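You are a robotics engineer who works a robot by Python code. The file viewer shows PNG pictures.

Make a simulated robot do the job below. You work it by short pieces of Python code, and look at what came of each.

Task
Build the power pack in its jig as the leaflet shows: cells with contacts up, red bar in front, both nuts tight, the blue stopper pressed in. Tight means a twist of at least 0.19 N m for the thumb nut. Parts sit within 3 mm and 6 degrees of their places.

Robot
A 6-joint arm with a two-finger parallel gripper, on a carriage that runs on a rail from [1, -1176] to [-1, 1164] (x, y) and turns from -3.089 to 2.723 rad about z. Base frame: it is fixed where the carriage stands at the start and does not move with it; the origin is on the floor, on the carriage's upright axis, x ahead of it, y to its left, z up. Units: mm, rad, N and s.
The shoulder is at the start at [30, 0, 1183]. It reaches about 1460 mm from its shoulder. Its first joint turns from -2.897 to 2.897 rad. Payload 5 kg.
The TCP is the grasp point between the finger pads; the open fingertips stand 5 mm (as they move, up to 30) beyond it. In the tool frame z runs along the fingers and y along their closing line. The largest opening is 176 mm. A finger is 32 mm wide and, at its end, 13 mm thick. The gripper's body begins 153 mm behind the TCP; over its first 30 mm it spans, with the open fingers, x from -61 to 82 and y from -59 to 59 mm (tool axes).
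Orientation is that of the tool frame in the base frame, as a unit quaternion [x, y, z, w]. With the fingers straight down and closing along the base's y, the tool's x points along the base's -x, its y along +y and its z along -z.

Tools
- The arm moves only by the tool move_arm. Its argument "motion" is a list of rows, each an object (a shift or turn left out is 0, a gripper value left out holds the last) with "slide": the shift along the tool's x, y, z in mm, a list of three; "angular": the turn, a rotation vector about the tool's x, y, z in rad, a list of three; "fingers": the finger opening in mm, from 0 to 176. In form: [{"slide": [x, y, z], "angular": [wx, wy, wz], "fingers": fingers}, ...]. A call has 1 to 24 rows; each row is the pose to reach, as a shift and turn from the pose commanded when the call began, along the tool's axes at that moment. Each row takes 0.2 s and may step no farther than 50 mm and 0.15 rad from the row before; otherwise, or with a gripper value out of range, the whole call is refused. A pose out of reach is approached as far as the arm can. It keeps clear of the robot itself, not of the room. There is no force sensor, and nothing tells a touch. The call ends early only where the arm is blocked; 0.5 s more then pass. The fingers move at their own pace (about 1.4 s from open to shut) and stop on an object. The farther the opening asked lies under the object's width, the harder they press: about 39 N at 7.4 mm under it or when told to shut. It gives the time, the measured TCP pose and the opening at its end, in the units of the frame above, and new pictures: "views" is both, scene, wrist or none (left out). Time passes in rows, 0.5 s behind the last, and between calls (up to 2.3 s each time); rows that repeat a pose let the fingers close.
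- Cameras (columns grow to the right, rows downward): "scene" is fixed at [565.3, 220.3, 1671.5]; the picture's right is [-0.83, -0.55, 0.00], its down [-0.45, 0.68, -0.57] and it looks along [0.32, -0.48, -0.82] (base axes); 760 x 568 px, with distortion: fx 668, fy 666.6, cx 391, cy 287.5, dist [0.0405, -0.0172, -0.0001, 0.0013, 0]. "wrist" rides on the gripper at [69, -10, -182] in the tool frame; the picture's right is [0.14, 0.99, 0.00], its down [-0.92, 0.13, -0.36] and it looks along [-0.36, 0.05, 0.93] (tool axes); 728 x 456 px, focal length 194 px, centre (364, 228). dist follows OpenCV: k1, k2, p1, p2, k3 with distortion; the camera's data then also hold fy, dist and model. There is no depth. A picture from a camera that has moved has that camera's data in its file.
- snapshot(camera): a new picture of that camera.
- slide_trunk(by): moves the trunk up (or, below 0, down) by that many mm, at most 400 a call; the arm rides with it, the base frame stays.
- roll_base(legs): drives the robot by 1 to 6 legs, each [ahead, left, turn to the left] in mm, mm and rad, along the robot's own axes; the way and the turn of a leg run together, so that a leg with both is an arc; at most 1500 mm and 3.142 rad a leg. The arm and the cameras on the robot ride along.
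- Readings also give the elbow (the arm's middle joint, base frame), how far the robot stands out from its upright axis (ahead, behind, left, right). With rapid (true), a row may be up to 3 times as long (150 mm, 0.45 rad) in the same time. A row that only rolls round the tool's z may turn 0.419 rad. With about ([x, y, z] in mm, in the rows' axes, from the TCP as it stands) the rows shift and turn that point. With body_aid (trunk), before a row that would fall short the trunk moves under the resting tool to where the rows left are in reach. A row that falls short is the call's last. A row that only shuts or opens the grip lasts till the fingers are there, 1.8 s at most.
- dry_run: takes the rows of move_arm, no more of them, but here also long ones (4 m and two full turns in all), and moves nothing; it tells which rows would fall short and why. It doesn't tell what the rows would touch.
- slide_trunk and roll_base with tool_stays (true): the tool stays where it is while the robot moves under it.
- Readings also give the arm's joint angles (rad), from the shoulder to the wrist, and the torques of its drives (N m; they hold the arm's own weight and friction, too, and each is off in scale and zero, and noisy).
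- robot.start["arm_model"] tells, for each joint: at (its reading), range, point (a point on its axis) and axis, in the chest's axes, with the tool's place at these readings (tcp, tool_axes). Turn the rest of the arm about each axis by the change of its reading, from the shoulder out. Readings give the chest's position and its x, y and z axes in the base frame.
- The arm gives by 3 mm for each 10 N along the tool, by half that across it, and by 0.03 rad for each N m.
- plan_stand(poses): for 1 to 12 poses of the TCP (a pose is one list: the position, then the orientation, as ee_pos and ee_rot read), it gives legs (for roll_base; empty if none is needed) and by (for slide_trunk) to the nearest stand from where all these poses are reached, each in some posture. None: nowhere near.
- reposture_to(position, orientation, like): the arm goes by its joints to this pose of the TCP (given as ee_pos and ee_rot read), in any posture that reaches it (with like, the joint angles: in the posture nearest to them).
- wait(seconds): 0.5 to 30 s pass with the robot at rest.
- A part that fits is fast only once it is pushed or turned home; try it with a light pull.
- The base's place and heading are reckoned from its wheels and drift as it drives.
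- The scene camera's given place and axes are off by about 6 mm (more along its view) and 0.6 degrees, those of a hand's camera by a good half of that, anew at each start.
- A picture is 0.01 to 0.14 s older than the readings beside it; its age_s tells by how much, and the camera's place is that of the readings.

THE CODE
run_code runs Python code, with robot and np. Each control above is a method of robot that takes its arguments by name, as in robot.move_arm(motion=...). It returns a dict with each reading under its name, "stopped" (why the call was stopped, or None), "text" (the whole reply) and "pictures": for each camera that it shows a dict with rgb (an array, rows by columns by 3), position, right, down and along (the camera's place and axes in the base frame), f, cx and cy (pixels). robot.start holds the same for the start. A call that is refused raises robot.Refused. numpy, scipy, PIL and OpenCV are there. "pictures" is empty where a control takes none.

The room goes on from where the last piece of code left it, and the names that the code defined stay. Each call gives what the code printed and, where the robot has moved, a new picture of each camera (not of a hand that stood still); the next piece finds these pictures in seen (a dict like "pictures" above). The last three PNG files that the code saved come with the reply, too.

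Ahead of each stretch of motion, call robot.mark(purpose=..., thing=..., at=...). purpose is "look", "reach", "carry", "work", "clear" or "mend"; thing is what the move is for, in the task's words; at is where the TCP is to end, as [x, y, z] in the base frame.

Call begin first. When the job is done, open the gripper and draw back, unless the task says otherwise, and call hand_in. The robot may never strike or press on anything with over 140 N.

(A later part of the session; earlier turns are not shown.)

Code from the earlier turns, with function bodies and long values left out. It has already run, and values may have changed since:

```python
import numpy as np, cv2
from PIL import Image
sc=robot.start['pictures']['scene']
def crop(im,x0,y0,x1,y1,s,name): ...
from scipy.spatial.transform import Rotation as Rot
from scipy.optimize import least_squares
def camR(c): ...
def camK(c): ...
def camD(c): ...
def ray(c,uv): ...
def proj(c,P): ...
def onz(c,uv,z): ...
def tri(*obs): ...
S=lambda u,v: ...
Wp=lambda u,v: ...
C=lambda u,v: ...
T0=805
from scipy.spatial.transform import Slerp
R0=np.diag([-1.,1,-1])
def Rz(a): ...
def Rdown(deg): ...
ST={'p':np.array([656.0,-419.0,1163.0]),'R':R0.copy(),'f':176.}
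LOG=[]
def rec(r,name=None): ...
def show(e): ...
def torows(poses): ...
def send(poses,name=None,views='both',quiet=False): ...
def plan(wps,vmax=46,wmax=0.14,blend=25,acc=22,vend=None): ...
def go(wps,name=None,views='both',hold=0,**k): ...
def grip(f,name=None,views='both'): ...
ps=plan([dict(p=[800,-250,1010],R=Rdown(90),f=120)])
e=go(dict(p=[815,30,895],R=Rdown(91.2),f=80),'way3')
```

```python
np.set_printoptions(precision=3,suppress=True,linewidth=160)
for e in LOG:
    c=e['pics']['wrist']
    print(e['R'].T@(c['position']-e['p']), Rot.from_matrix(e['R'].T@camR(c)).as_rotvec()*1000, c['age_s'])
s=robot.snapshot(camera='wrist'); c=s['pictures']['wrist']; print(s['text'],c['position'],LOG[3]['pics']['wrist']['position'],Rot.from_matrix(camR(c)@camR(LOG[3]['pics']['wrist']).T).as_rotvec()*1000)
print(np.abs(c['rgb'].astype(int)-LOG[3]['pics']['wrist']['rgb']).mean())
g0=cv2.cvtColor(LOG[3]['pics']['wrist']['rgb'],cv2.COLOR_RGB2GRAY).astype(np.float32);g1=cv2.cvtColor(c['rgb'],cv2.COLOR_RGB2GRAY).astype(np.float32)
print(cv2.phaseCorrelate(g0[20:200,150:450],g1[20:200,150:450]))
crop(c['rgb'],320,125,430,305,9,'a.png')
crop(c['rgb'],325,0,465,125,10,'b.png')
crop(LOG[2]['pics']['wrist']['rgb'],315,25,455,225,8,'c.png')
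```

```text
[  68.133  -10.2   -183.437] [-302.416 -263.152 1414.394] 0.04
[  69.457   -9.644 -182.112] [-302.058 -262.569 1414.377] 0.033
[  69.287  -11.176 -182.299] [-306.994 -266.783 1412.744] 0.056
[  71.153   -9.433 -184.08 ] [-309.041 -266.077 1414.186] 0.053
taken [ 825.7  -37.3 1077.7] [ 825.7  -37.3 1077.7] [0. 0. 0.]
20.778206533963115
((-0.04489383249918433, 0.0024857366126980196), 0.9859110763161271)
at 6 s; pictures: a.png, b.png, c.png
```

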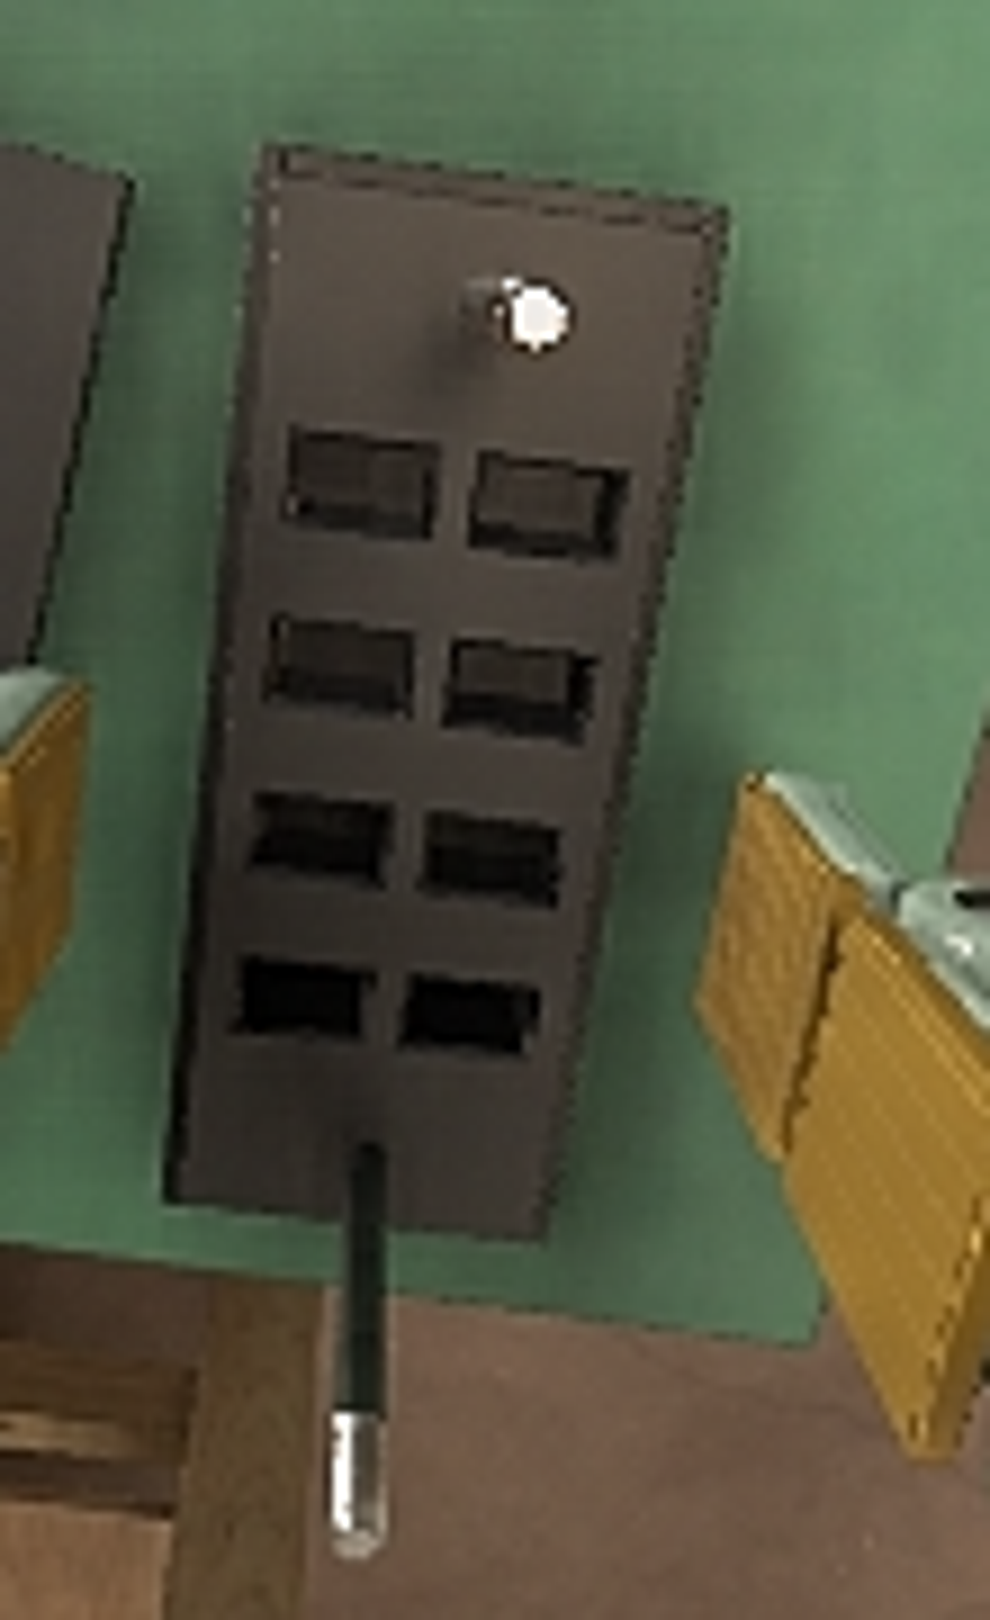

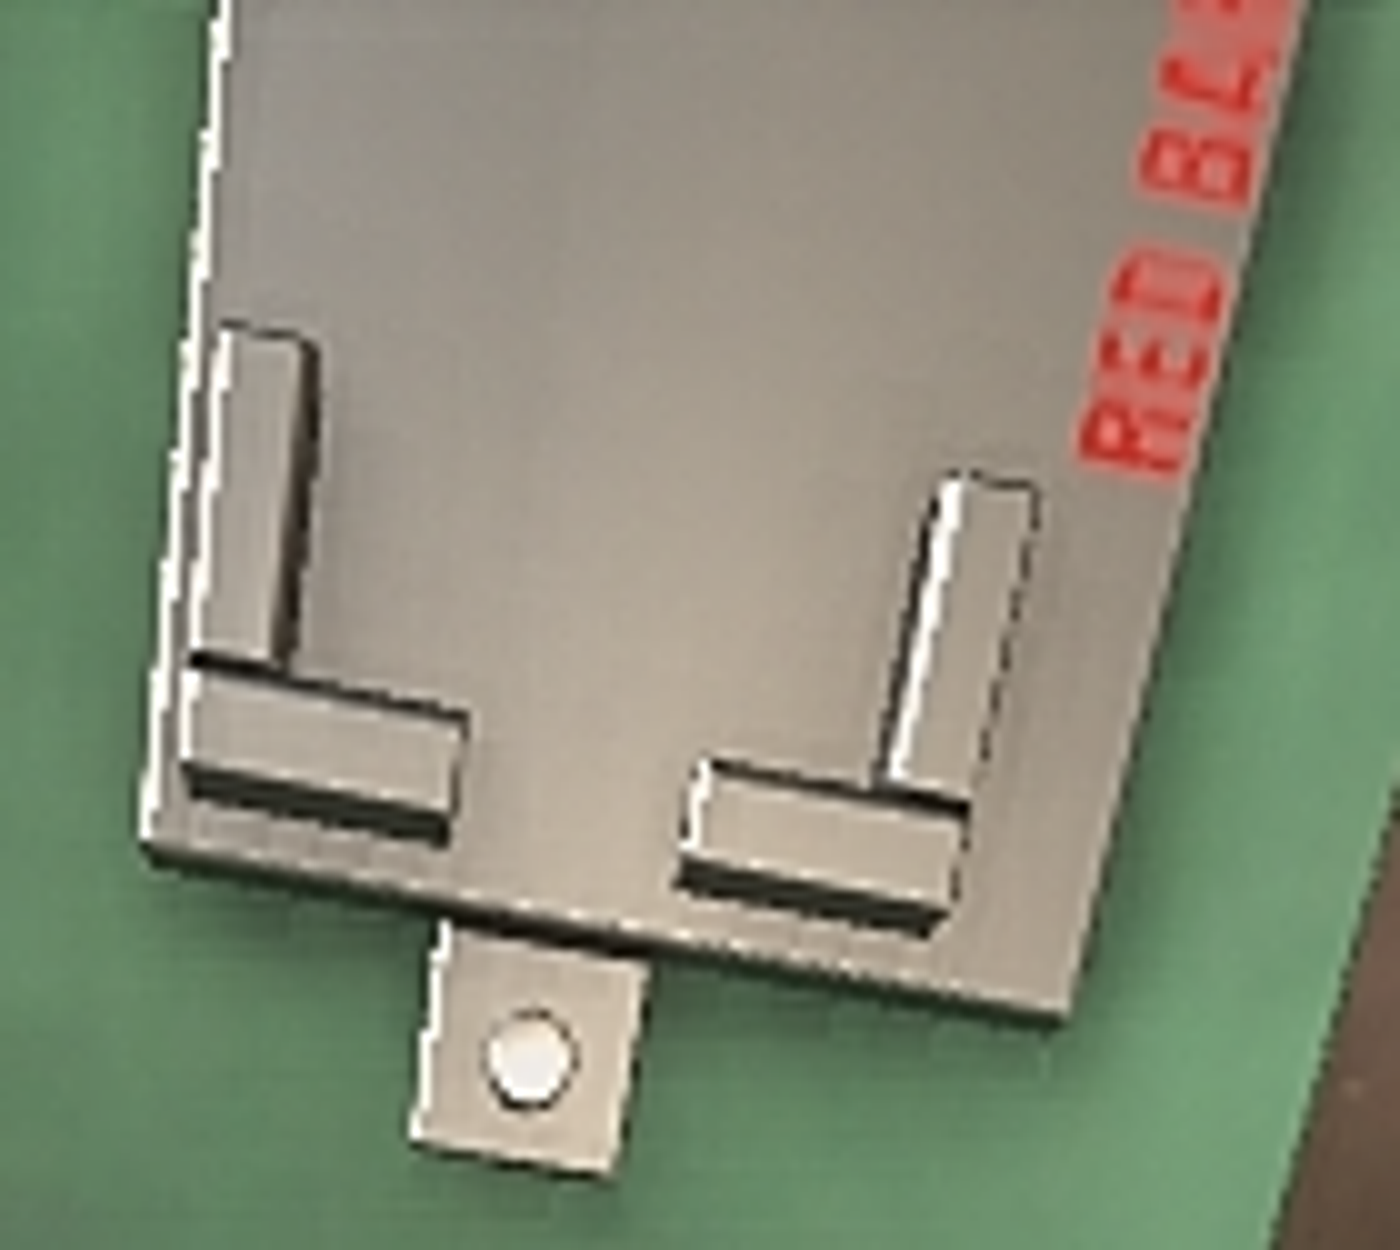

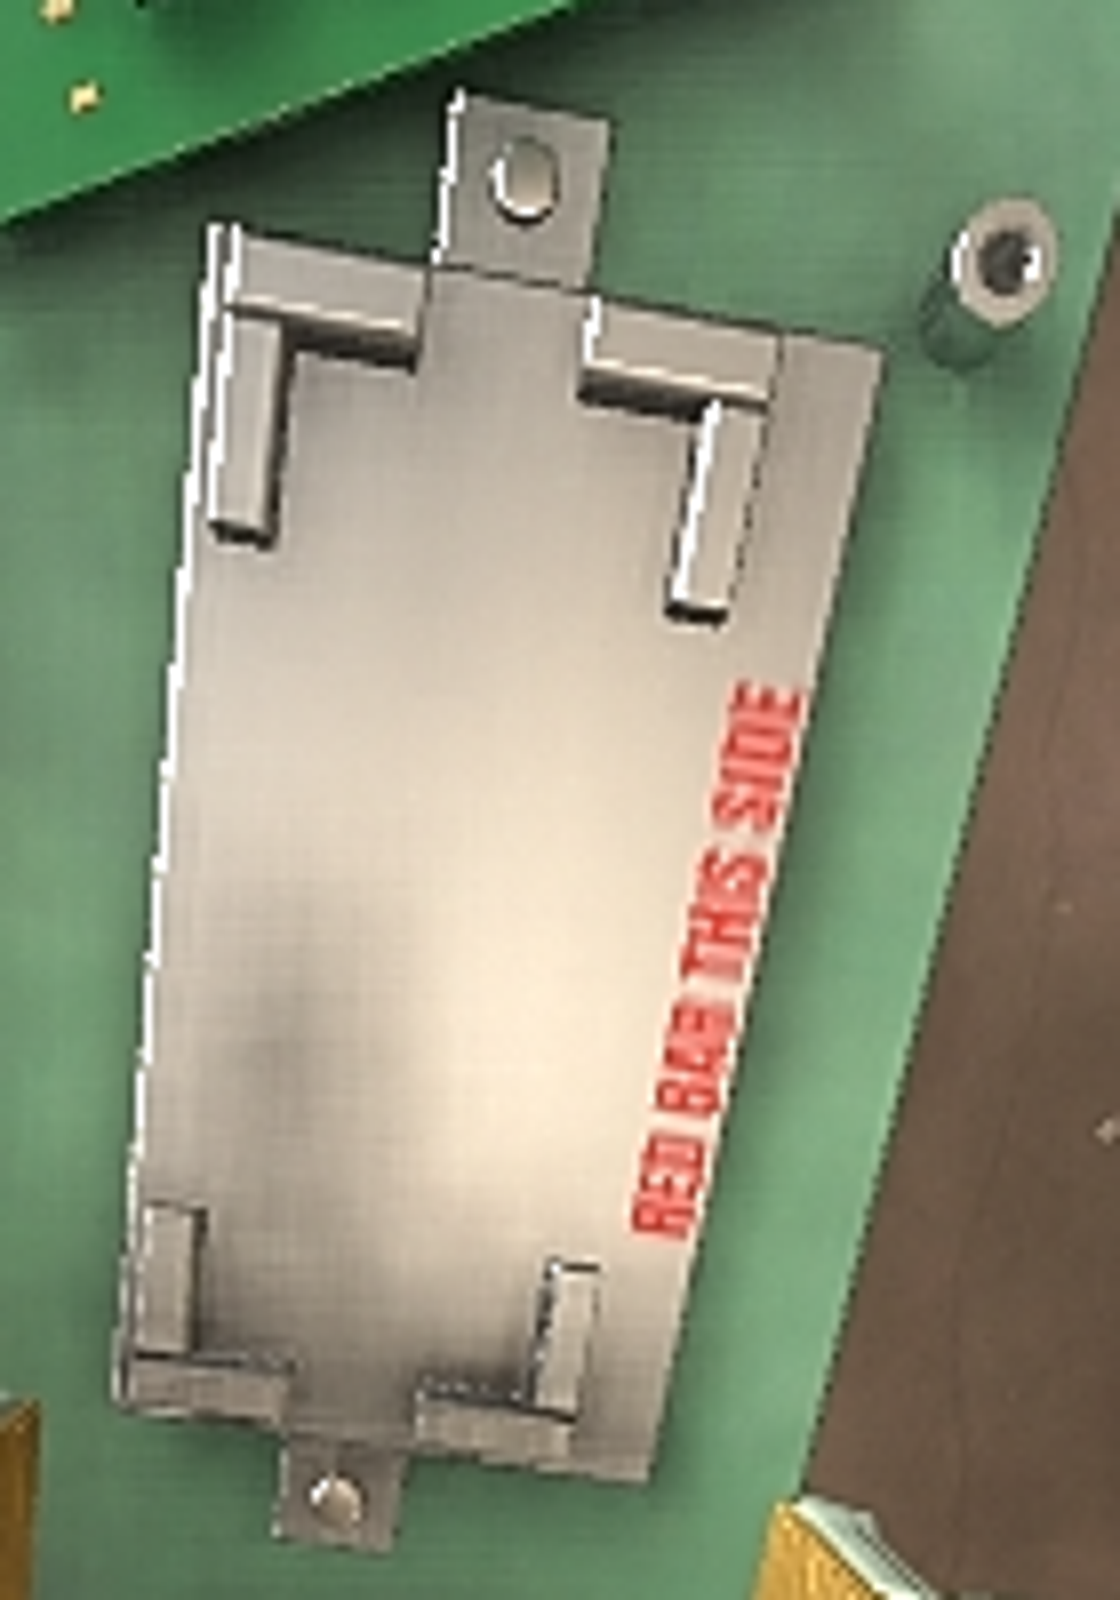

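```python
def cf(x0,y0,s): return lambda u,v:(x0+u/s,y0+v/s)
Sb=cf(245,395,9);Sr=cf(270,250,12);Sp=cf(370,240,11);Sw=cf(380,155,12)
W1=cf(150,20,3.5);W2=cf(150,0,4);W2j=cf(315,25,8);W3=W2;W3b=cf(320,125,9);W3j=cf(325,0,10)
OBS={
'jigscrewR':{'S':Sp(727,733),0:Wp(592,318),1:W1(723,519),2:W2j(525,178)},
'jigscrewL':{'S':Sb(1026,122),1:W1(682,858),2:W2j(336,1499),3:W3j(530,1060)},
'jigtabL1':{'S':Sb(932,137),2:W2j(274,1534),3:W3j(410,1139)},
'jigtabL2':{'S':Sb(1058,211),2:W2j(392,1552),3:W3j(613,1175)},
'jigtabR1':{'S':Sp(695,660),2:W2j(452,89),1:W1(703,499)},
'jigtabR2':{'S':Sp(838,735),2:W2j(612,122),1:W1(747,505)},
'jigFR':{'S':Sp(1043,988),0:Wp(645,218),1:W1(828,561),2:W2j(884,353)},
'jigFL':{'S':S(597,1357),1:W1(779,853),2:W2j(649,1483),3:W3j(1071,1014)},
'jigBL':{'S':S(296,1170),1:W1(612,832),2:W2j(112,1402),3:W3j(138,838)},
'rackscrewR':{0:Wp(578,551),1:W1(456,520),2:W2(456,187)},
'rackscrewL':{'S':Sr(262,1205),2:W2(469,747),3:W3(408,240)},
'rackFR':{'S':Sr(1238,450),1:W1(529,558),2:W2(577,241)},
'rackFL':{'S':Sr(577,1236),2:W2(568,736),3:W3(559,182)},
'rackBL':{'S':Sr(54,922),2:W2(332,703),3:W3(203,115)},
'rackBR':{1:W1(364,536),2:W2(289,191),0:Wp(591,632)},
'spacerA':{'S':Sp(1161,945),0:Wp(637,196),1:W1(857,548),2:W2j(1004,262)},
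'spacerB':{'S':Sw(349,805),0:Wp(339,515),1:W1(472,212)},
'nut':{'S':Sp(223,221),0:Wp(497,502),1:W1(512,423)},
'red1':{'S':Sp(788,278),0:Wp(430,361),1:W1(670,347)},
'red2':{'S':Sw(1103,857),0:Wp(240,339),1:W1(693,89)},
'black1':{'S':Sw(398,1142),0:Wp(415,456),1:W1(553,328)},
'pcbh1':{'S':Sp(1061,512),0:Wp(503,275),1:W1(783,417)},
'pcbh2':{'S':Sp(215,407),0:Wp(565,484),1:W1(547,496),2:W2(615,109)},
'pcbc1':{'S':Sp(127,537),1:W1(553,548),2:W2(622,226)},
'pcbc2':{'S':Sp(1110,657),1:W1(815,465),2:W2(1096,46)},
'pcbc3':{'S':Sp(1142,390),1:W1(790,358),0:Wp(451,271)},
'whitec1':{'S':Sw(1035,690),0:Wp(215,385),1:W1(648,36)},
'whitec2':{'S':Sw(722,813),0:Wp(300,433),1:W1(580,151)},
'whiteh':{'S':Sw(842,708),0:Wp(247,425),1:W1(591,77)},
'wood1':{'S':S(478,500),0:Wp(468,545),1:W1(447,393)},
'wood2':{'S':S(163,339),0:Wp(436,731),1:W1(169,352)},
'lidh1':{'S':Sb(405,152),1:W1(554,926),3:W3(625,601)},
'lidh2':{'S':C(516,938),1:W1(528,1064),2:W2(582,1198)},
'lidport':{'S':Sb(213,324),1:W1(544,982),2:W2(605,1054),3:W3(598,734)},
'lidc1':{'S':C(815,513),3:W3(530,520)},
'lidc2':{'S':Sb(617,203),3:W3(740,579)},
'led1':{'S':Sb(134,570),2:W2(636,1123)},
'studR':{'S':Sb(792,117),3:W3b(537,318),2:W2(804,1135)},
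'studL':{'S':Sb(238,864),3:W3b(355,1540),2:W2(772,1418)},
'casec1':{'S':C(652,347),3:W3(224,470)},
'casec2':{'S':C(224,766),3:W3(251,1065)},
'casec3':{'S':C(67,630),3:W3(24,1025)},
'casec4':{'S':C(497,233),2:W2(166,939)},
'caseb1':{'S':C(688,457),3:W3(392,514)},
'caseb2':{'S':C(287,857),3:W3(384,967)},
'stopper':{'S':(235+425/16,290+335/16),2:W2(229,641)},
'tablec':{1:W1(772,1111),2:W2(951,1282),3:W3b(814,1343)},
}
pk_S=[(666,456),(804,542),(569,594),(706,680),(467,733),(605,823),(364,876),(502,970)]
pk_3=[(361,484),(548,507),(341,668),(522,691),(319,840),(491,861),(303,1000),(469,1016)]
pk_2=[(781,1051),(841,1056),(777,1102),(833,1107),(772,1149),(828,1154),(767,1195),(822,1200)]
for i in range(8): OBS['pk%d'%i]={'S':Sb(*pk_S[i]),3:W3b(*pk_3[i]),2:W2(*pk_2[i])}
def adj(c,x):
    # x: shift (cam axes), turn (cam axes)
    R=camR(c);d=dict(c);d['position']=c['position']+R@x[:3];R2=R@Rot.from_rotvec(x[3:6]).as_matrix()
    d['right'],d['down'],d['along']=R2.T; return d
names=list(OBS);views=[0,1,2,3]
def cams_of(x):
    cs={'S':adj(sc,x[:6])}
    for k,v in enumerate(views): cs[v]=adj(adj(LOG[v]['pics']['wrist'],x[6:12]),x[12+6*k:18+6*k])
    return cs
nc=12+6*len(views)
def res(x,sp,sr):
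    cs=cams_of(x);r=[]
    for i,n in enumerate(names):
        P=x[nc+3*i:nc+3*i+3]
        for v,uv in OBS[n].items(): r+=list((proj(cs[v],P)[0]-uv)/(0.35 if v!=0 else 0.5))
    r+=list(x[:3]/5)+list(x[3:6]/0.008)+list(x[6:9]/2.5)+list(x[9:12]/0.005)
    for k in range(len(views)): r+=list(x[12+6*k:15+6*k]/sp)+list(x[15+6*k:18+6*k]/sr)
    return np.array(r)
x0=np.zeros(nc);cs=cams_of(x0)
x0=np.r_[x0,np.concatenate([tri(*[(cs[v],uv) for v,uv in OBS[n].items()])[0] for n in names])]
for sp,sr in [(0.05,0.0001),(0.5,0.0015)]:
    o=least_squares(res,x0,args=(sp,sr),loss='soft_l1',x_scale='jac');x=o.x;x0=x
    print('cost',o.cost,len(o.fun)-len(x));print('scene',x[:3],x[3:6]*1000,'wrist',x[6:9],x[9:12]*1000)
    for k in range(4):print(x[12+6*k:15+6*k],x[15+6*k:18+6*k]*1000)
cs=cams_of(x);PT={}
for i,n in enumerate(names):
    P=x[nc+3*i:nc+3*i+3];PT[n]=P;print(n,P.round(1),[round(float(np.linalg.norm(proj(cs[v],P)[0]-uv)),1) for v,uv in OBS[n].items()])
```

```text
cost 63.17096910838582 161
scene [ 5.72  -4.824 -0.513] [ 7.025 -3.292 -1.307] wrist [-1.43  -0.51   0.246] [ 1.418  1.996 -1.033]
[ 0.    -0.    -0.001] [-0.001  0.     0.002]
[-0.02   0.022  0.006] [-0.046 -0.024 -0.006]
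[ 0.066 -0.085 -0.005] [0.072 0.05  0.013]
[-0.024  0.026  0.   ] [-0.015 -0.022 -0.01 ]
cost 47.718247637879614 161
scene [ 3.975 -3.808 -1.637] [ 8.036 -0.153 -1.772] wrist [-0.594 -0.568  0.592] [2.564 2.422 1.701]
[ 0.019 -0.01  -0.031] [-0.05   0.018  0.126]
[-0.166  0.101  0.256] [-1.976  0.47   0.379]
[ 0.386 -0.344 -0.22 ] [ 0.642 -0.041  0.462]
[-0.205  0.184  0.027] [ 1.05  -0.232 -0.928]
jigscrewR [ 818.4 -293.   828.1] [0.3, 0.4, 0.0, 0.1]
jigscrewL [818.5 -90.  828.1] [0.4, 0.1, 0.1, 0.2]
jigtabL1 [830.1 -80.7 825.9] [0.1, 0.3, 0.2]
jigtabL2 [806.8 -80.7 827.1] [0.1, 0.3, 0.2]
jigtabR1 [ 829.9 -301.7  827.3] [0.5, 0.5, 0.4]
jigtabR2 [ 806.7 -301.7  826.9] [0.4, 0.1, 0.3]
jigFR [ 761.3 -279.8  829.9] [0.1, 0.3, 0.1, 0.1]
jigFL [ 761.  -102.9  831.3] [0.5, 0.7, 0.4, 0.3]
jigBL [ 862.7 -103.3  830.3] [0.6, 0.4, 0.2, 0.4]
rackscrewR [ 953.5 -273.5  827.5] [0.0, 0.2, 0.1]
rackscrewL [ 953.1 -109.8  829.7] [0.3, 0.0, 0.2]
rackFR [ 913.2 -261.6  841.3] [0.0, 0.5, 0.2]
rackFL [ 911.9 -122.   844.1] [0.3, 0.6, 1.9]
rackBL [ 991.4 -121.5  844.5] [0.2, 0.2, 0.3]
rackBR [ 993.5 -261.1  840.9] [0.2, 0.1, 0.2]
spacerA [ 749.1 -289.1  839.5] [0.1, 0.1, 0.2, 0.1]
spacerB [ 939.8 -403.8  840.5] [0.2, 0.3, 0.2]
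nut [ 923.  -323.2  836.7] [0.1, 0.1, 0.1]
red1 [ 853.3 -366.9  825.8] [0.1, 0.6, 0.2]
red2 [ 852.9 -463.3  827.6] [0.2, 0.1, 0.1]
black1 [ 907.8 -367.   826.8] [0.1, 0.4, 0.2]
pcbh1 [ 795.9 -343.4  839.7] [0.0, 0.2, 0.0]
pcbh2 [ 904.2 -292.5  840.4] [0.2, 0.3, 0.2, 0.0]
pcbc1 [ 901.7 -267.7  839. ] [0.3, 0.3, 0.1]
pcbc2 [ 777.7 -324.7  840.2] [0.4, 0.2, 0.2]
pcbc3 [ 796.8 -368.1  839.9] [0.1, 0.2, 0.2]
whitec1 [ 870.1 -470.5  844.7] [0.1, 0.6, 0.1]
whitec2 [ 895.8 -431.3  840.2] [0.3, 1.1, 0.2]
whiteh [ 892.  -455.7  841.6] [0.1, 0.3, 0.1]
wood1 [ 957.  -332.1  829. ] [0.2, 0.2, 0.2]
wood2 [1085.3 -331.4  828.4] [0.4, 0.5, 0.3]
lidh1 [893.2 -32.1 832.4] [0.1, 0.2, 0.1]
lidh2 [906.8  86.6 833.1] [0.0, 0.1, 0.1]
lidport [897.4   6.7 838.4] [0.3, 0.6, 0.1, 0.3]
lidc1 [920.5 -49.4 831.9] [0.6, 0.4]
lidc2 [860.7 -43.1 833.4] [0.3, 0.2]
led1 [884.   41.5 834.5] [0.1, 0.1]
studR [814.6 -35.6 931.3] [0.2, 0.1, 0.3]
studL [811.4  83.4 930.8] [0.3, 0.4, 1.6]
casec1 [963.3 -46.  888.6] [0.2, 0.1]
casec2 [973.  102.3 890. ] [0.3, 0.2]
casec3 [1031.1   98.1  891.1] [0.2, 0.1]
casec4 [1020.7  -49.   890.4] [0.0, 0.0]
caseb1 [962.6 -44.9 826.2] [0.3, 0.2]
caseb2 [973.9 102.3 825.3] [0.5, 0.7]
stopper [1029.5 -135.5  836.6] [0.3, 0.2]
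tablec [729.5 119.6 824.4] [0.3, 0.2, 0.1]
pk0 [826.1 -11.3 847.7] [0.1, 0.2, 0.2]
pk1 [802.1 -12.1 847.1] [0.1, 0.2, 0.2]
pk2 [825.2  12.7 847.5] [0.1, 0.2, 0.2]
pk3 [801.4  11.9 847.5] [0.0, 0.3, 0.5]
pk4 [824.7  36.6 847.3] [0.0, 0.2, 0.2]
pk5 [800.9  36.  847. ] [0.1, 0.1, 0.1]
pk6 [823.9  60.3 847.8] [0.0, 0.1, 0.1]
pk7 [800.1  59.7 847.1] [0.1, 0.2, 0.1]
at 6 s; pictures: none, as the robot has not moved
```

```python
XS=x[:6].copy();XW=x[6:12].copy()
def mosaic(items,name,cols=2):
    ims=[np.array(Image.fromarray(im[y0:y1,x0:x1]).resize((int((x1-x0)*s),int((y1-y0)*s)),Image.BICUBIC)) for im,x0,y0,x1,y1,s in items]
    h=max(i.shape[0] for i in ims);w=max(i.shape[1] for i in ims);rows=(len(ims)+cols-1)//cols
    M=np.zeros((h*rows,w*cols,3),np.uint8)
    for k,i in enumerate(ims): M[(k//cols)*h:(k//cols)*h+i.shape[0],(k%cols)*w:(k%cols)*w+i.shape[1]]=i
    Image.fromarray(M).save(name)
Wi=lambda k:LOG[k]['pics']['wrist']['rgb']
mosaic([(Wi(3),270,190,340,260,10),(Wi(3),385,200,455,270,10),(Wi(2),260,190,330,260,10),(Wi(2),395,200,465,270,10)],'a.png')
mosaic([(Wi(1),250,190,320,260,10),(Wi(1),405,205,475,275,10),(Wi(0),215,190,285,260,10),(Wi(0),435,215,505,285,10)],'b.png')
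```

```text
at 6 s; pictures: a.png, b.png
```

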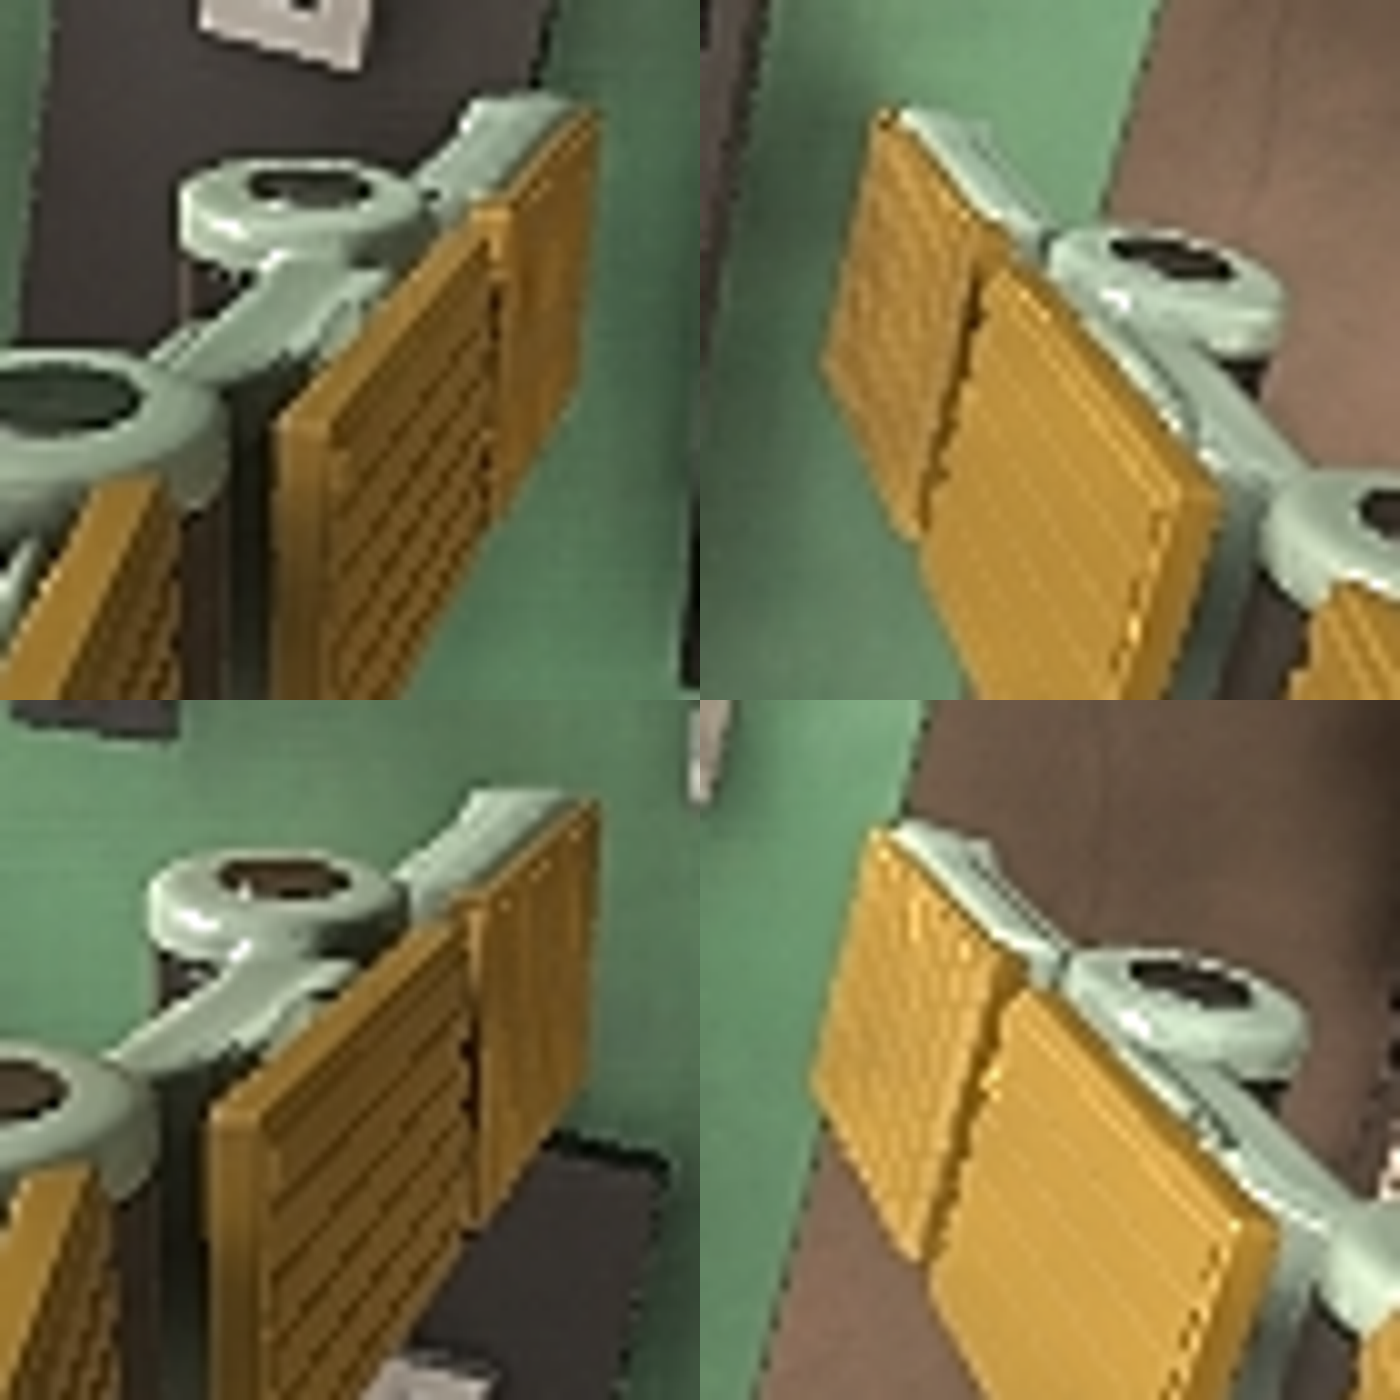

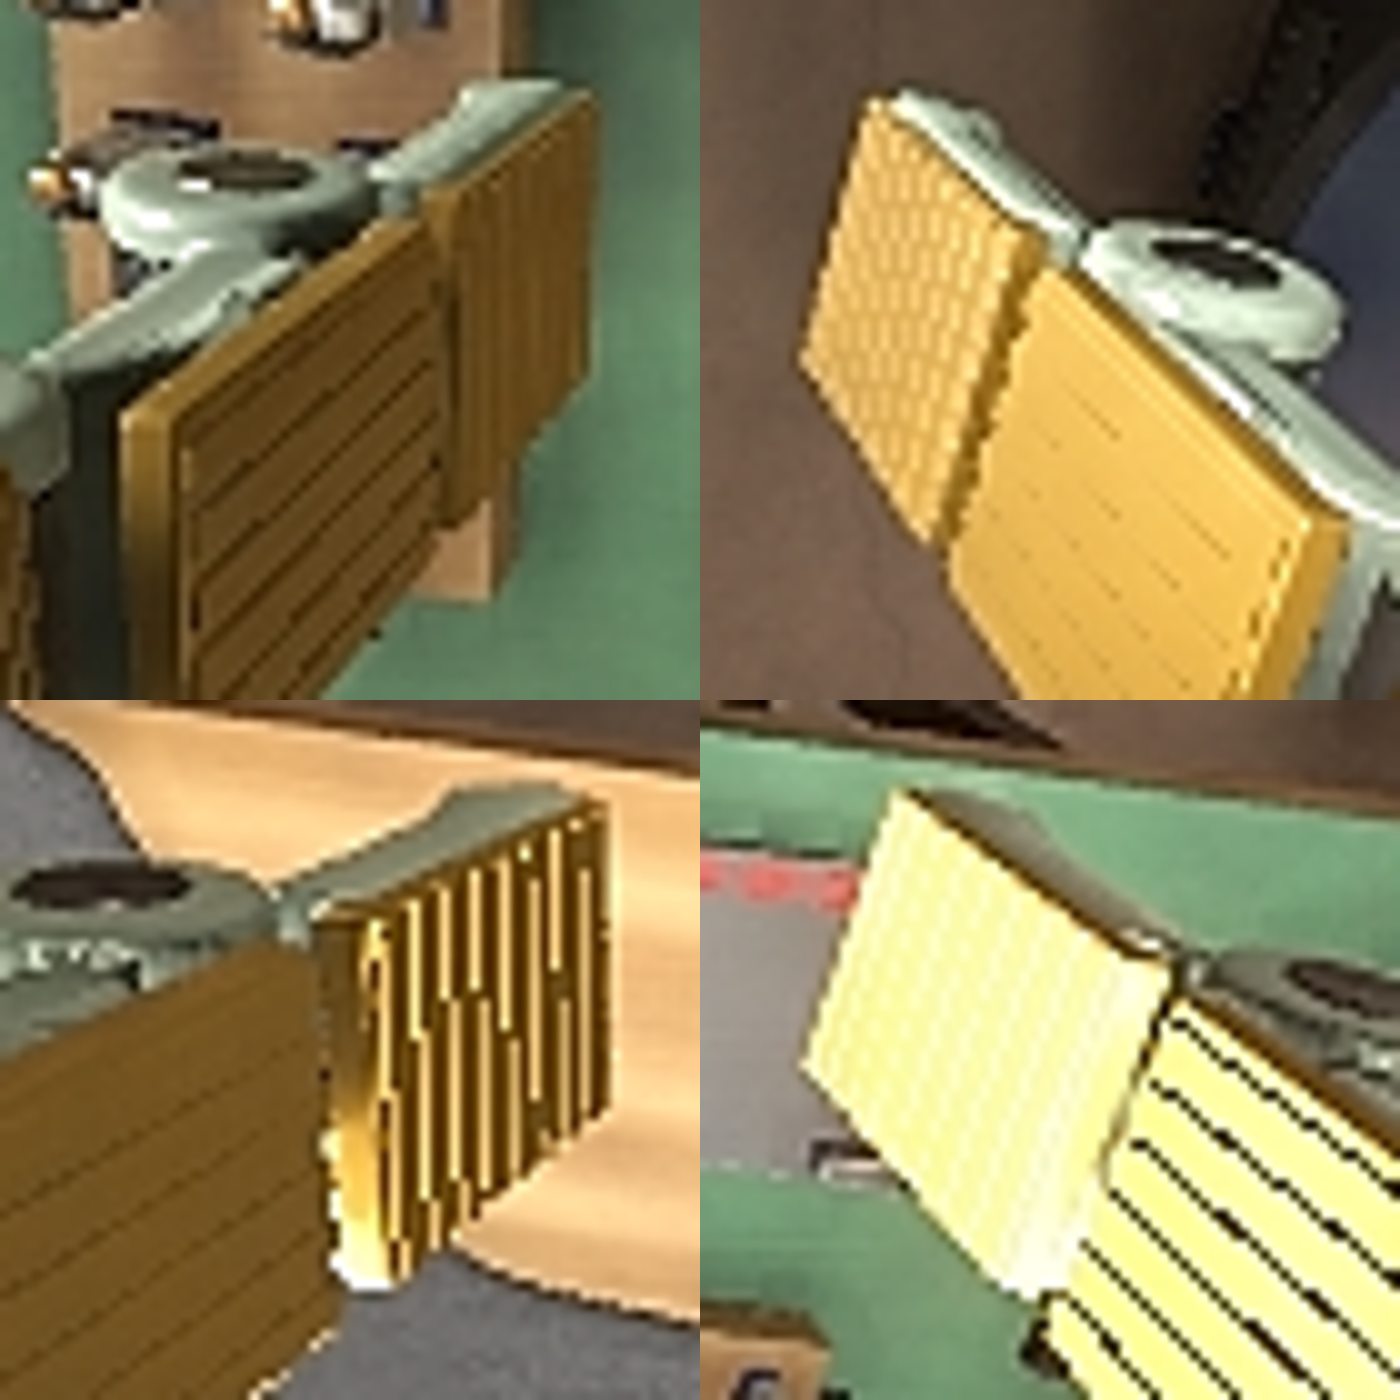

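```python
Rtc=Rot.from_rotvec([-0.3030,-0.2640,1.4140]).as_matrix()
def toolcam(pos=(69,-10,-182.3)):
    c=dict(position=np.array(pos,float),f=194.5,cx=364.,cy=228.);c['right'],c['down'],c['along']=Rtc.T;return adj(c,XW)
TC=toolcam();print(TC['position'])
def ony(c,uv,y):
    o,d=ray(c,uv);return o+d*(y-o[1])/d[1]
def onx(c,uv,xx):
    o,d=ray(c,uv);return o+d*(xx-o[0])/d[0]
F={80.2:(cf(270,190,10),[(600,112),(578,392),(507,213),(500,522)],cf(385-70,200,10),[(874,112),(822,365),(977,228),(912,540)]),
100.1:(cf(260,190-70,10),[(601,802),(586,1085),(487,912),(483,1228)],cf(395-70,200-70,10),[(870,832),(812,1083),(998,957),(917,1265)]),
120:(cf(250,190,10),[(598,97),(592,380),(455,203),(458,525)],cf(405-70,205,10),[(868,100),(800,360),(1017,232),(932,548)]),
175.8:(cf(215,190-70,10),[(608,800),(614,1110),(378,918),(395,1285)],cf(435-70,215-70,10),[(895,790),(802,1068),(1135,960),(1015,1295)])}
for w,(fl,L,fr,Rr) in F.items():
    print(w)
    for a,b in zip(L,Rr):
        # mirror triangulation
        o1,d1=ray(TC,fl(*a));o2,d2=ray(TC,fr(*b))
        print('  L',ony(TC,fl(*a),-w/2).round(1),'R',ony(TC,fr(*b),w/2).round(1))
fl=cf(270,190,10)
print('knuckle',[onx(TC,fl(*p),18).round(1) for p in [(182,205),(310,186),(420,205)]], 'tipback',[onx(TC,fl(*p),16).round(1) for p in [(470,105),(560,97)]],onx(TC,fl(*(470,105)),8))
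print('knuckle2',[onx(TC,W3(*p),18).round(1) for p in [(424,935),(500,920),(570,935)]])
```

```text
[  69.231  -10.632 -181.544]
80.2
  L [ 16.  -40.1  26.9] R [16.2 40.1 25.5]
  L [-17.  -40.1  26.9] R [-13.9  40.1  24.1]
  L [ 19.1 -40.1 -23.3] R [ 18.7  40.1 -20.2]
  L [-12.7 -40.1 -17.3] R [-10.9  40.1 -23.3]
100.1
  L [ 16.7 -50.   22.8] R [16.3 50.  21.9]
  L [-16.4 -50.   23.9] R [-13.6  50.   21.3]
  L [ 17.9 -50.  -23.6] R [ 18.6  50.  -23.5]
  L [-13.2 -50.  -20.5] R [-11.8  50.  -23.9]
120
  L [ 16.7 -60.   19. ] R [16.6 60.  18.7]
  L [-16.2 -60.   21.4] R [-14.6  60.   19.1]
  L [ 18.2 -60.  -26.9] R [ 18.4  60.  -25.5]
  L [-12.2 -60.  -24.8] R [-12.1  60.  -27. ]
175.8
  L [ 16.5 -87.9   1.8] R [16.9 87.9  0.1]
  L [-15.6 -87.9   1.5] R [-14.7  87.9   0.6]
  L [ 16.8 -87.9 -39.6] R [ 18.   87.9 -42.4]
  L [-13.9 -87.9 -40.7] R [-12.7  87.9 -43.5]
knuckle [array([ 18. , -65.1, -29.1]), array([ 18. , -57.7, -19.5]), array([ 18. , -48. , -20.8])] tipback [array([ 16. , -53.2,  22.5]), array([ 16. , -45.2,  31.3])] [  8.    -59.649  53.205]
knuckle2 [array([ 18. , -65.9, -78.2]), array([ 18. , -58.6, -69.8]), array([ 18. , -47.2, -72.1])]
at 6 s; pictures: none, as the robot has not moved
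```

```python
np.set_printoptions(precision=2,suppress=True,linewidth=160)
def tipz(w): return 30-(125-np.sqrt(125**2-max(w/2-10,0)**2))
SC=cs['S']
print('W2 inner bottoms',[onz(cs[2],W2j(*p),830.7).round(1) for p in [(292,352),(275,545),(690,420),(668,615),(415,372),(580,402),(207,1215),(196,1352),(545,1268),(528,1400),(292,1362),(420,1378)]])
print('W3',[onz(cs[3],W3j(*p),830.7).round(1) for p in [(322,350),(292,660),(935,485),(872,780),(447,848),(675,888)]])
print('guide top',tri((cs[2],W2j(418,328)),(cs['S'],Sp(562,762))),tri((cs[2],W2j(584,368)),(cs['S'],Sp(717,858))),tri((cs[3],W3j(470,715)),(cs['S'],S(413,1183))))
print('base outer',[onz(cs[3],W3b(*p),844).round(1) for p in [(262,143),(733,207),(545,1246),(172,1204)]])
print('base inner',[onz(cs[3],W3b(*p),847.4).round(1) for p in [(282,168),(712,230)]])
print('S outer',[onz(SC,Sb(*p),844).round(1) for p in [(1060,405),(441,1298),(92,1058)]],[onz(SC,Sb(*p),824.7).round(1) for p in [(1059,462),(453,1333),(108,1105)]])
print('S inner',[onz(SC,Sb(*p),847.4).round(1) for p in [(1030,390),(424,1250),(130,1045),(735,200)]])
print('pocket',[onz(cs[3],W3b(*p),847.4).round(1) for p in [(291,424),(443,446),(432,543),(280,520),(478,452),(632,469),(618,561),(467,543)]])
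print('pocket S',[onz(SC,Sb(*p),847.4).round(1) for p in [(638,391),(744,463),(696,521),(588,453),(775,478),(881,545),(833,607),(725,538)]])
```

```text
W2 inner bottoms [array([ 849.1, -266.5,  830.7]), array([ 848.7, -241.8,  830.7]), array([ 788.4, -267.1,  830.7]), array([ 786.3, -241.7,  830.7]), array([ 830.5, -266.8,  830.7]), array([ 805.3, -266.8,  830.7]), array([ 848.5, -139.6,  830.7]), array([ 847.9, -114.9,  830.7]), array([ 787.1, -139.3,  830.7]), array([ 785.9, -115. ,  830.7]), array([ 830.2, -115.6,  830.7]), array([ 806.4, -116.1,  830.7])]
W3 [array([ 849.6, -145.8,  830.7]), array([ 849.1, -120.7,  830.7]), array([ 787.2, -145. ,  830.7]), array([ 787.5, -120.1,  830.7]), array([ 830.6, -107.2,  830.7]), array([ 806. , -107.5,  830.7])]
guide top (array([ 830.64, -268.22,  841.8 ]), [0.2, 0.2]) (array([ 805.96, -268.25,  838.84]), [0.1, 0.1]) (array([ 830.1 , -115.37,  840.46]), [0.4, 0.4])
base outer [array([844.2, -49.2, 844. ]), array([785.9, -51.1, 844. ]), array([781.7,  96.8, 844. ]), array([838.7,  98.3, 844. ])]
base inner [array([841.2, -46.7, 847.4]), array([788.5, -47.9, 847.4])]
S outer [array([784.2, -50.2, 844. ]), array([780.9,  97.8, 844. ]), array([840.2,  99.4, 844. ])] [array([784.3, -49. , 824.7]), array([781.8,  97.7, 824.7]), array([840.6, 100.3, 824.7])]
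S inner [array([788.2, -48.5, 847.4]), array([785.8,  94.7, 847.4]), array([835.9,  95.7, 847.4]), array([841.8, -48.6, 847.4])]
pocket [array([836.1, -17.4, 847.4]), array([816.7, -17.7, 847.4]), array([816.1,  -5.5, 847.4]), array([835.9,  -5.3, 847.4]), array([812.1, -17.7, 847.4]), array([792.4, -18.6, 847.4]), array([791.8,  -7. , 847.4]), array([811.6,  -6.2, 847.4])]
pocket S [array([835.5, -16.9, 847.4]), array([816.1, -16.6, 847.4]), array([816.6,  -5.9, 847.4]), array([835.8,  -5.4, 847.4]), array([811.1, -17.3, 847.4]), array([792.5, -17.7, 847.4]), array([792.8,  -6.5, 847.4]), array([811.7,  -6.2, 847.4])]
at 6 s; pictures: none, as the robot has not moved
```

```python
PTC=np.array([69,-10,-182.3])
def toolpose(e):
    c=e['pics']['wrist'];R=camR(c)@Rtc.T;return np.array(c['position'])-R@PTC,R
def show(e):
    dr=Rot.from_matrix(e['R']@e['cR'].T).as_rotvec()
    print('#%d'%(len(LOG)-1),e['name'],'t',e['t'],'cmd',e['cp'],'d',(e['p']-e['cp']).round(1),'drot',(dr*1000).round(1),'w',e['w'],'stop',e['stopped'])
    if 'wrist' in e['pics']:
        p,R=toolpose(e);print('    by cam: d',(p-e['cp']).round(1),'drot',(Rot.from_matrix(R@e['cR'].T).as_rotvec()*1000).round(1))
    print('    q',e['q'],'tq',e['tq'])
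def wcam(e):
    c=adj(e['pics']['wrist'],XW);return c
for e in LOG: show(e)
robot.mark(purpose='reach',thing='black base with studs',at=[813,24,861])
e=go(dict(p=[813,23.5,861],R=Rdown(91.7),f=72,v=15),'base down')
crop(e['pics']['wrist']['rgb'],270,100,460,350,6,'a.png')
```

```text
#3 start t 0.0 cmd [ 656. -419. 1163.] d [ 0.5 -0.3  0.1] drot [ 0. -2.  0.] w 175.8 stop None
    by cam: d [ 1.2 -0.5  1.2] drot [ 0.2 -1.  -0.3]
    q [ 0.59  0.49  0.    1.71  0.    0.94 -0.59] tq [  3.14 -76.78   0.74 -18.66   0.54  -0.13  -0.09]
#3 way1 t 3.1 cmd [ 800. -250. 1010.] d [-0.3 -0.2  1. ] drot [1.4 1.4 1.4] w 120.0 stop None
    by cam: d [-0.7 -0.9  0.7] drot [-0.2  1.7  1.3]
    q [ 0.31  0.7   0.    1.68 -0.    0.76 -1.89] tq [  3.96 -92.92   1.27 -16.02   0.35  -0.17  -0.24]
#3 way2 t 4.8 cmd [ 811. -105.  935.] d [-1.8 -0.7 -1. ] drot [-7.1 -1.5 -2. ] w 100.1 stop None
    by cam: d [-0.9 -0.2 -0.7] drot [-2.7 -0.5 -1.1]
    q [ 0.13  0.76  0.    1.77 -0.01  0.61 -1.71] tq [  3.72 -92.73   1.04 -14.     0.19  -0.08  -0.09]
#3 way3 t 6.2 cmd [815.  30. 895.] d [ 0.6  1.6 -2.2] drot [-11.3  -2.9  -4. ] w 80.2 stop None
    by cam: d [-0.5  0.4 -0. ] drot [-6.3  0.2 -4.3]
    q [-0.04  0.8   0.    1.78 -0.02  0.56 -1.53] tq [  3.24 -94.71   0.09 -14.58   0.33  -0.14  -0.12]
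#4 base down t 7.1 cmd [813.   23.5 861. ] d [-1.1 -0.3 -2.5] drot [ 1.4  1.4 -1.4] w 72.1 stop None
    by cam: d [-0.2  0.2 -1.4] drot [ 4.9  3.4 -5.5]
    q [-0.03  0.84  0.    1.79  0.01  0.51 -1.57] tq [  4.24 -96.38   0.29 -12.5    0.31  -0.09   0.06]
at 7 s; pictures: scene, wrist, a.png
```

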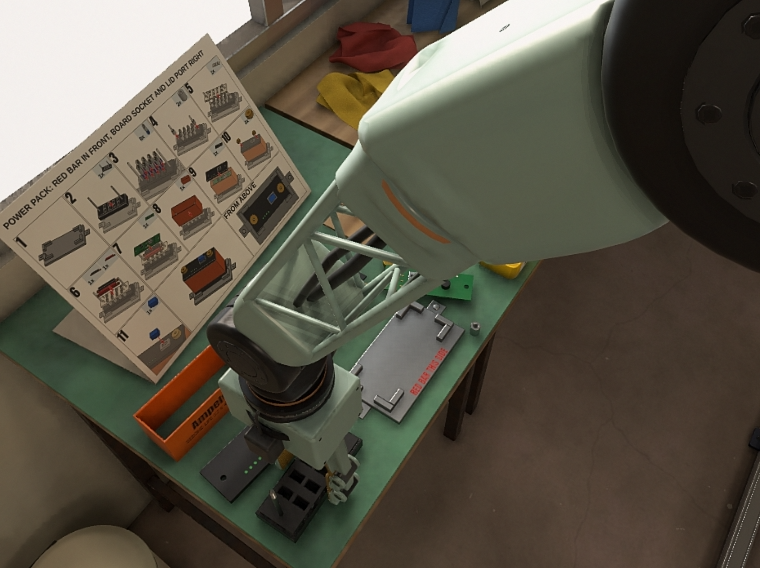

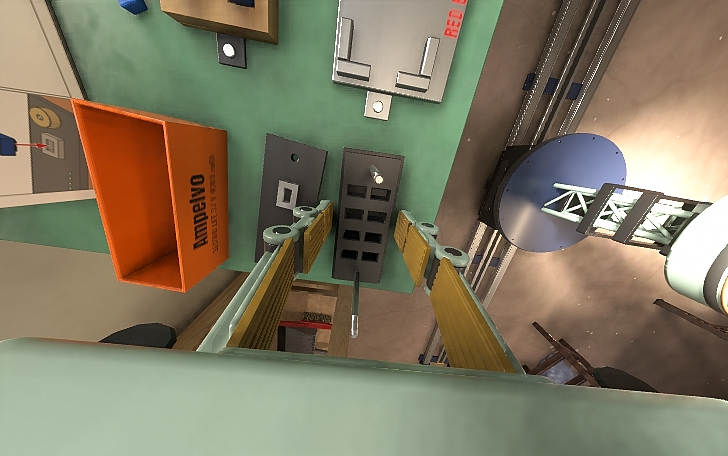

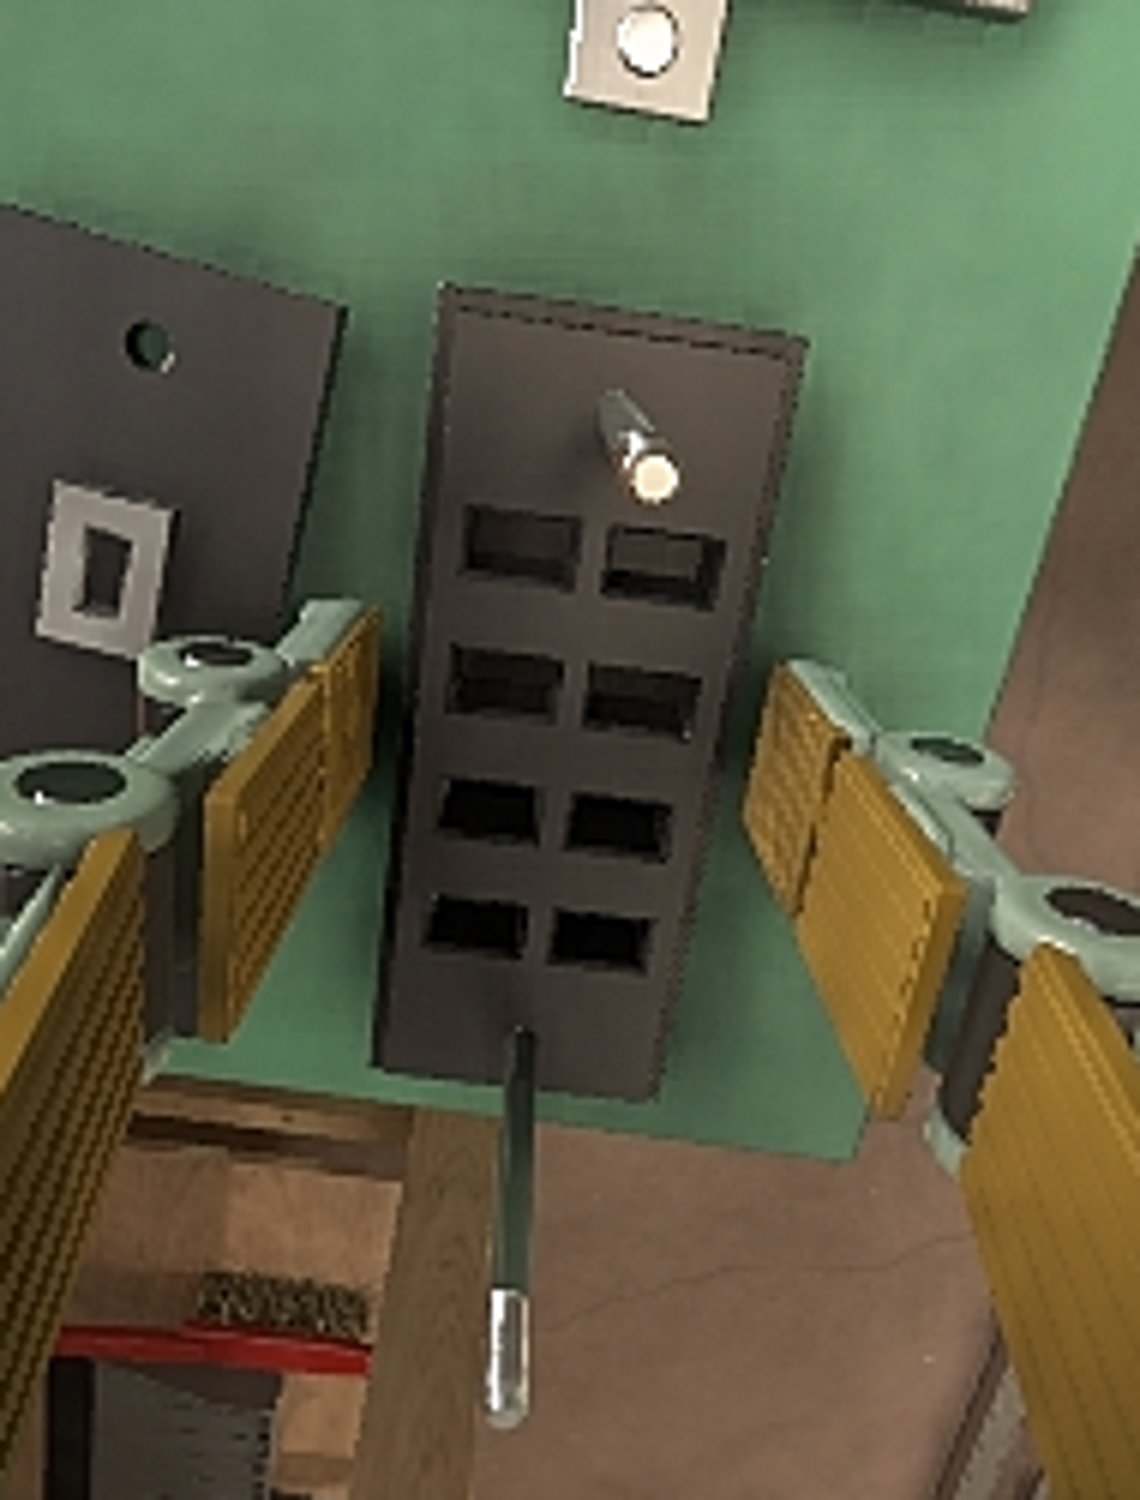

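```python
e=grip(50,'base grip')
robot.mark(purpose='carry',thing='black base into the jig',at=[818.3,-191.5,867])
e=go([dict(p=[813,23.5,893],v=25),dict(p=[818.3,-191.5,895],R=Rdown(90),b=20),dict(p=[818.3,-191.5,882],v=15)],'base hover')
crop(e['pics']['wrist']['rgb'],270,90,460,350,6,'a.png')
crop(e['pics']['scene']['rgb'],320,270,490,440,7,'b.png')
```

```text
#5 base grip t 7.9 cmd [813.   23.5 861. ] d [-1.4 -0.3 -1. ] drot [ 1.4 -1.4 -1.4] w 60.0 stop None
    by cam: d [-1.2 -0.7 -0.8] drot [ 3.2  0.4 -6.3]
    q [-0.03  0.84  0.    1.79  0.    0.51 -1.57] tq [  2.91 -93.62   1.47 -13.39   0.4    0.3   -0.25]
#6 base hover t 10.0 cmd [ 818.3 -191.5  882. ] d [-0.8 -1.8 -0.8] drot [-2.8 -5.7  2.8] w 60.0 stop None
    by cam: d [-1.7 -0.5 -0.1] drot [-1.3 -2.6  3.7]
    q [ 0.24  0.84  0.    1.72 -0.    0.57 -1.81] tq [  3.24 -96.2   -0.76 -13.92   0.64   0.    -0.13]
at 10 s; pictures: scene, wrist, a.png, b.png
```

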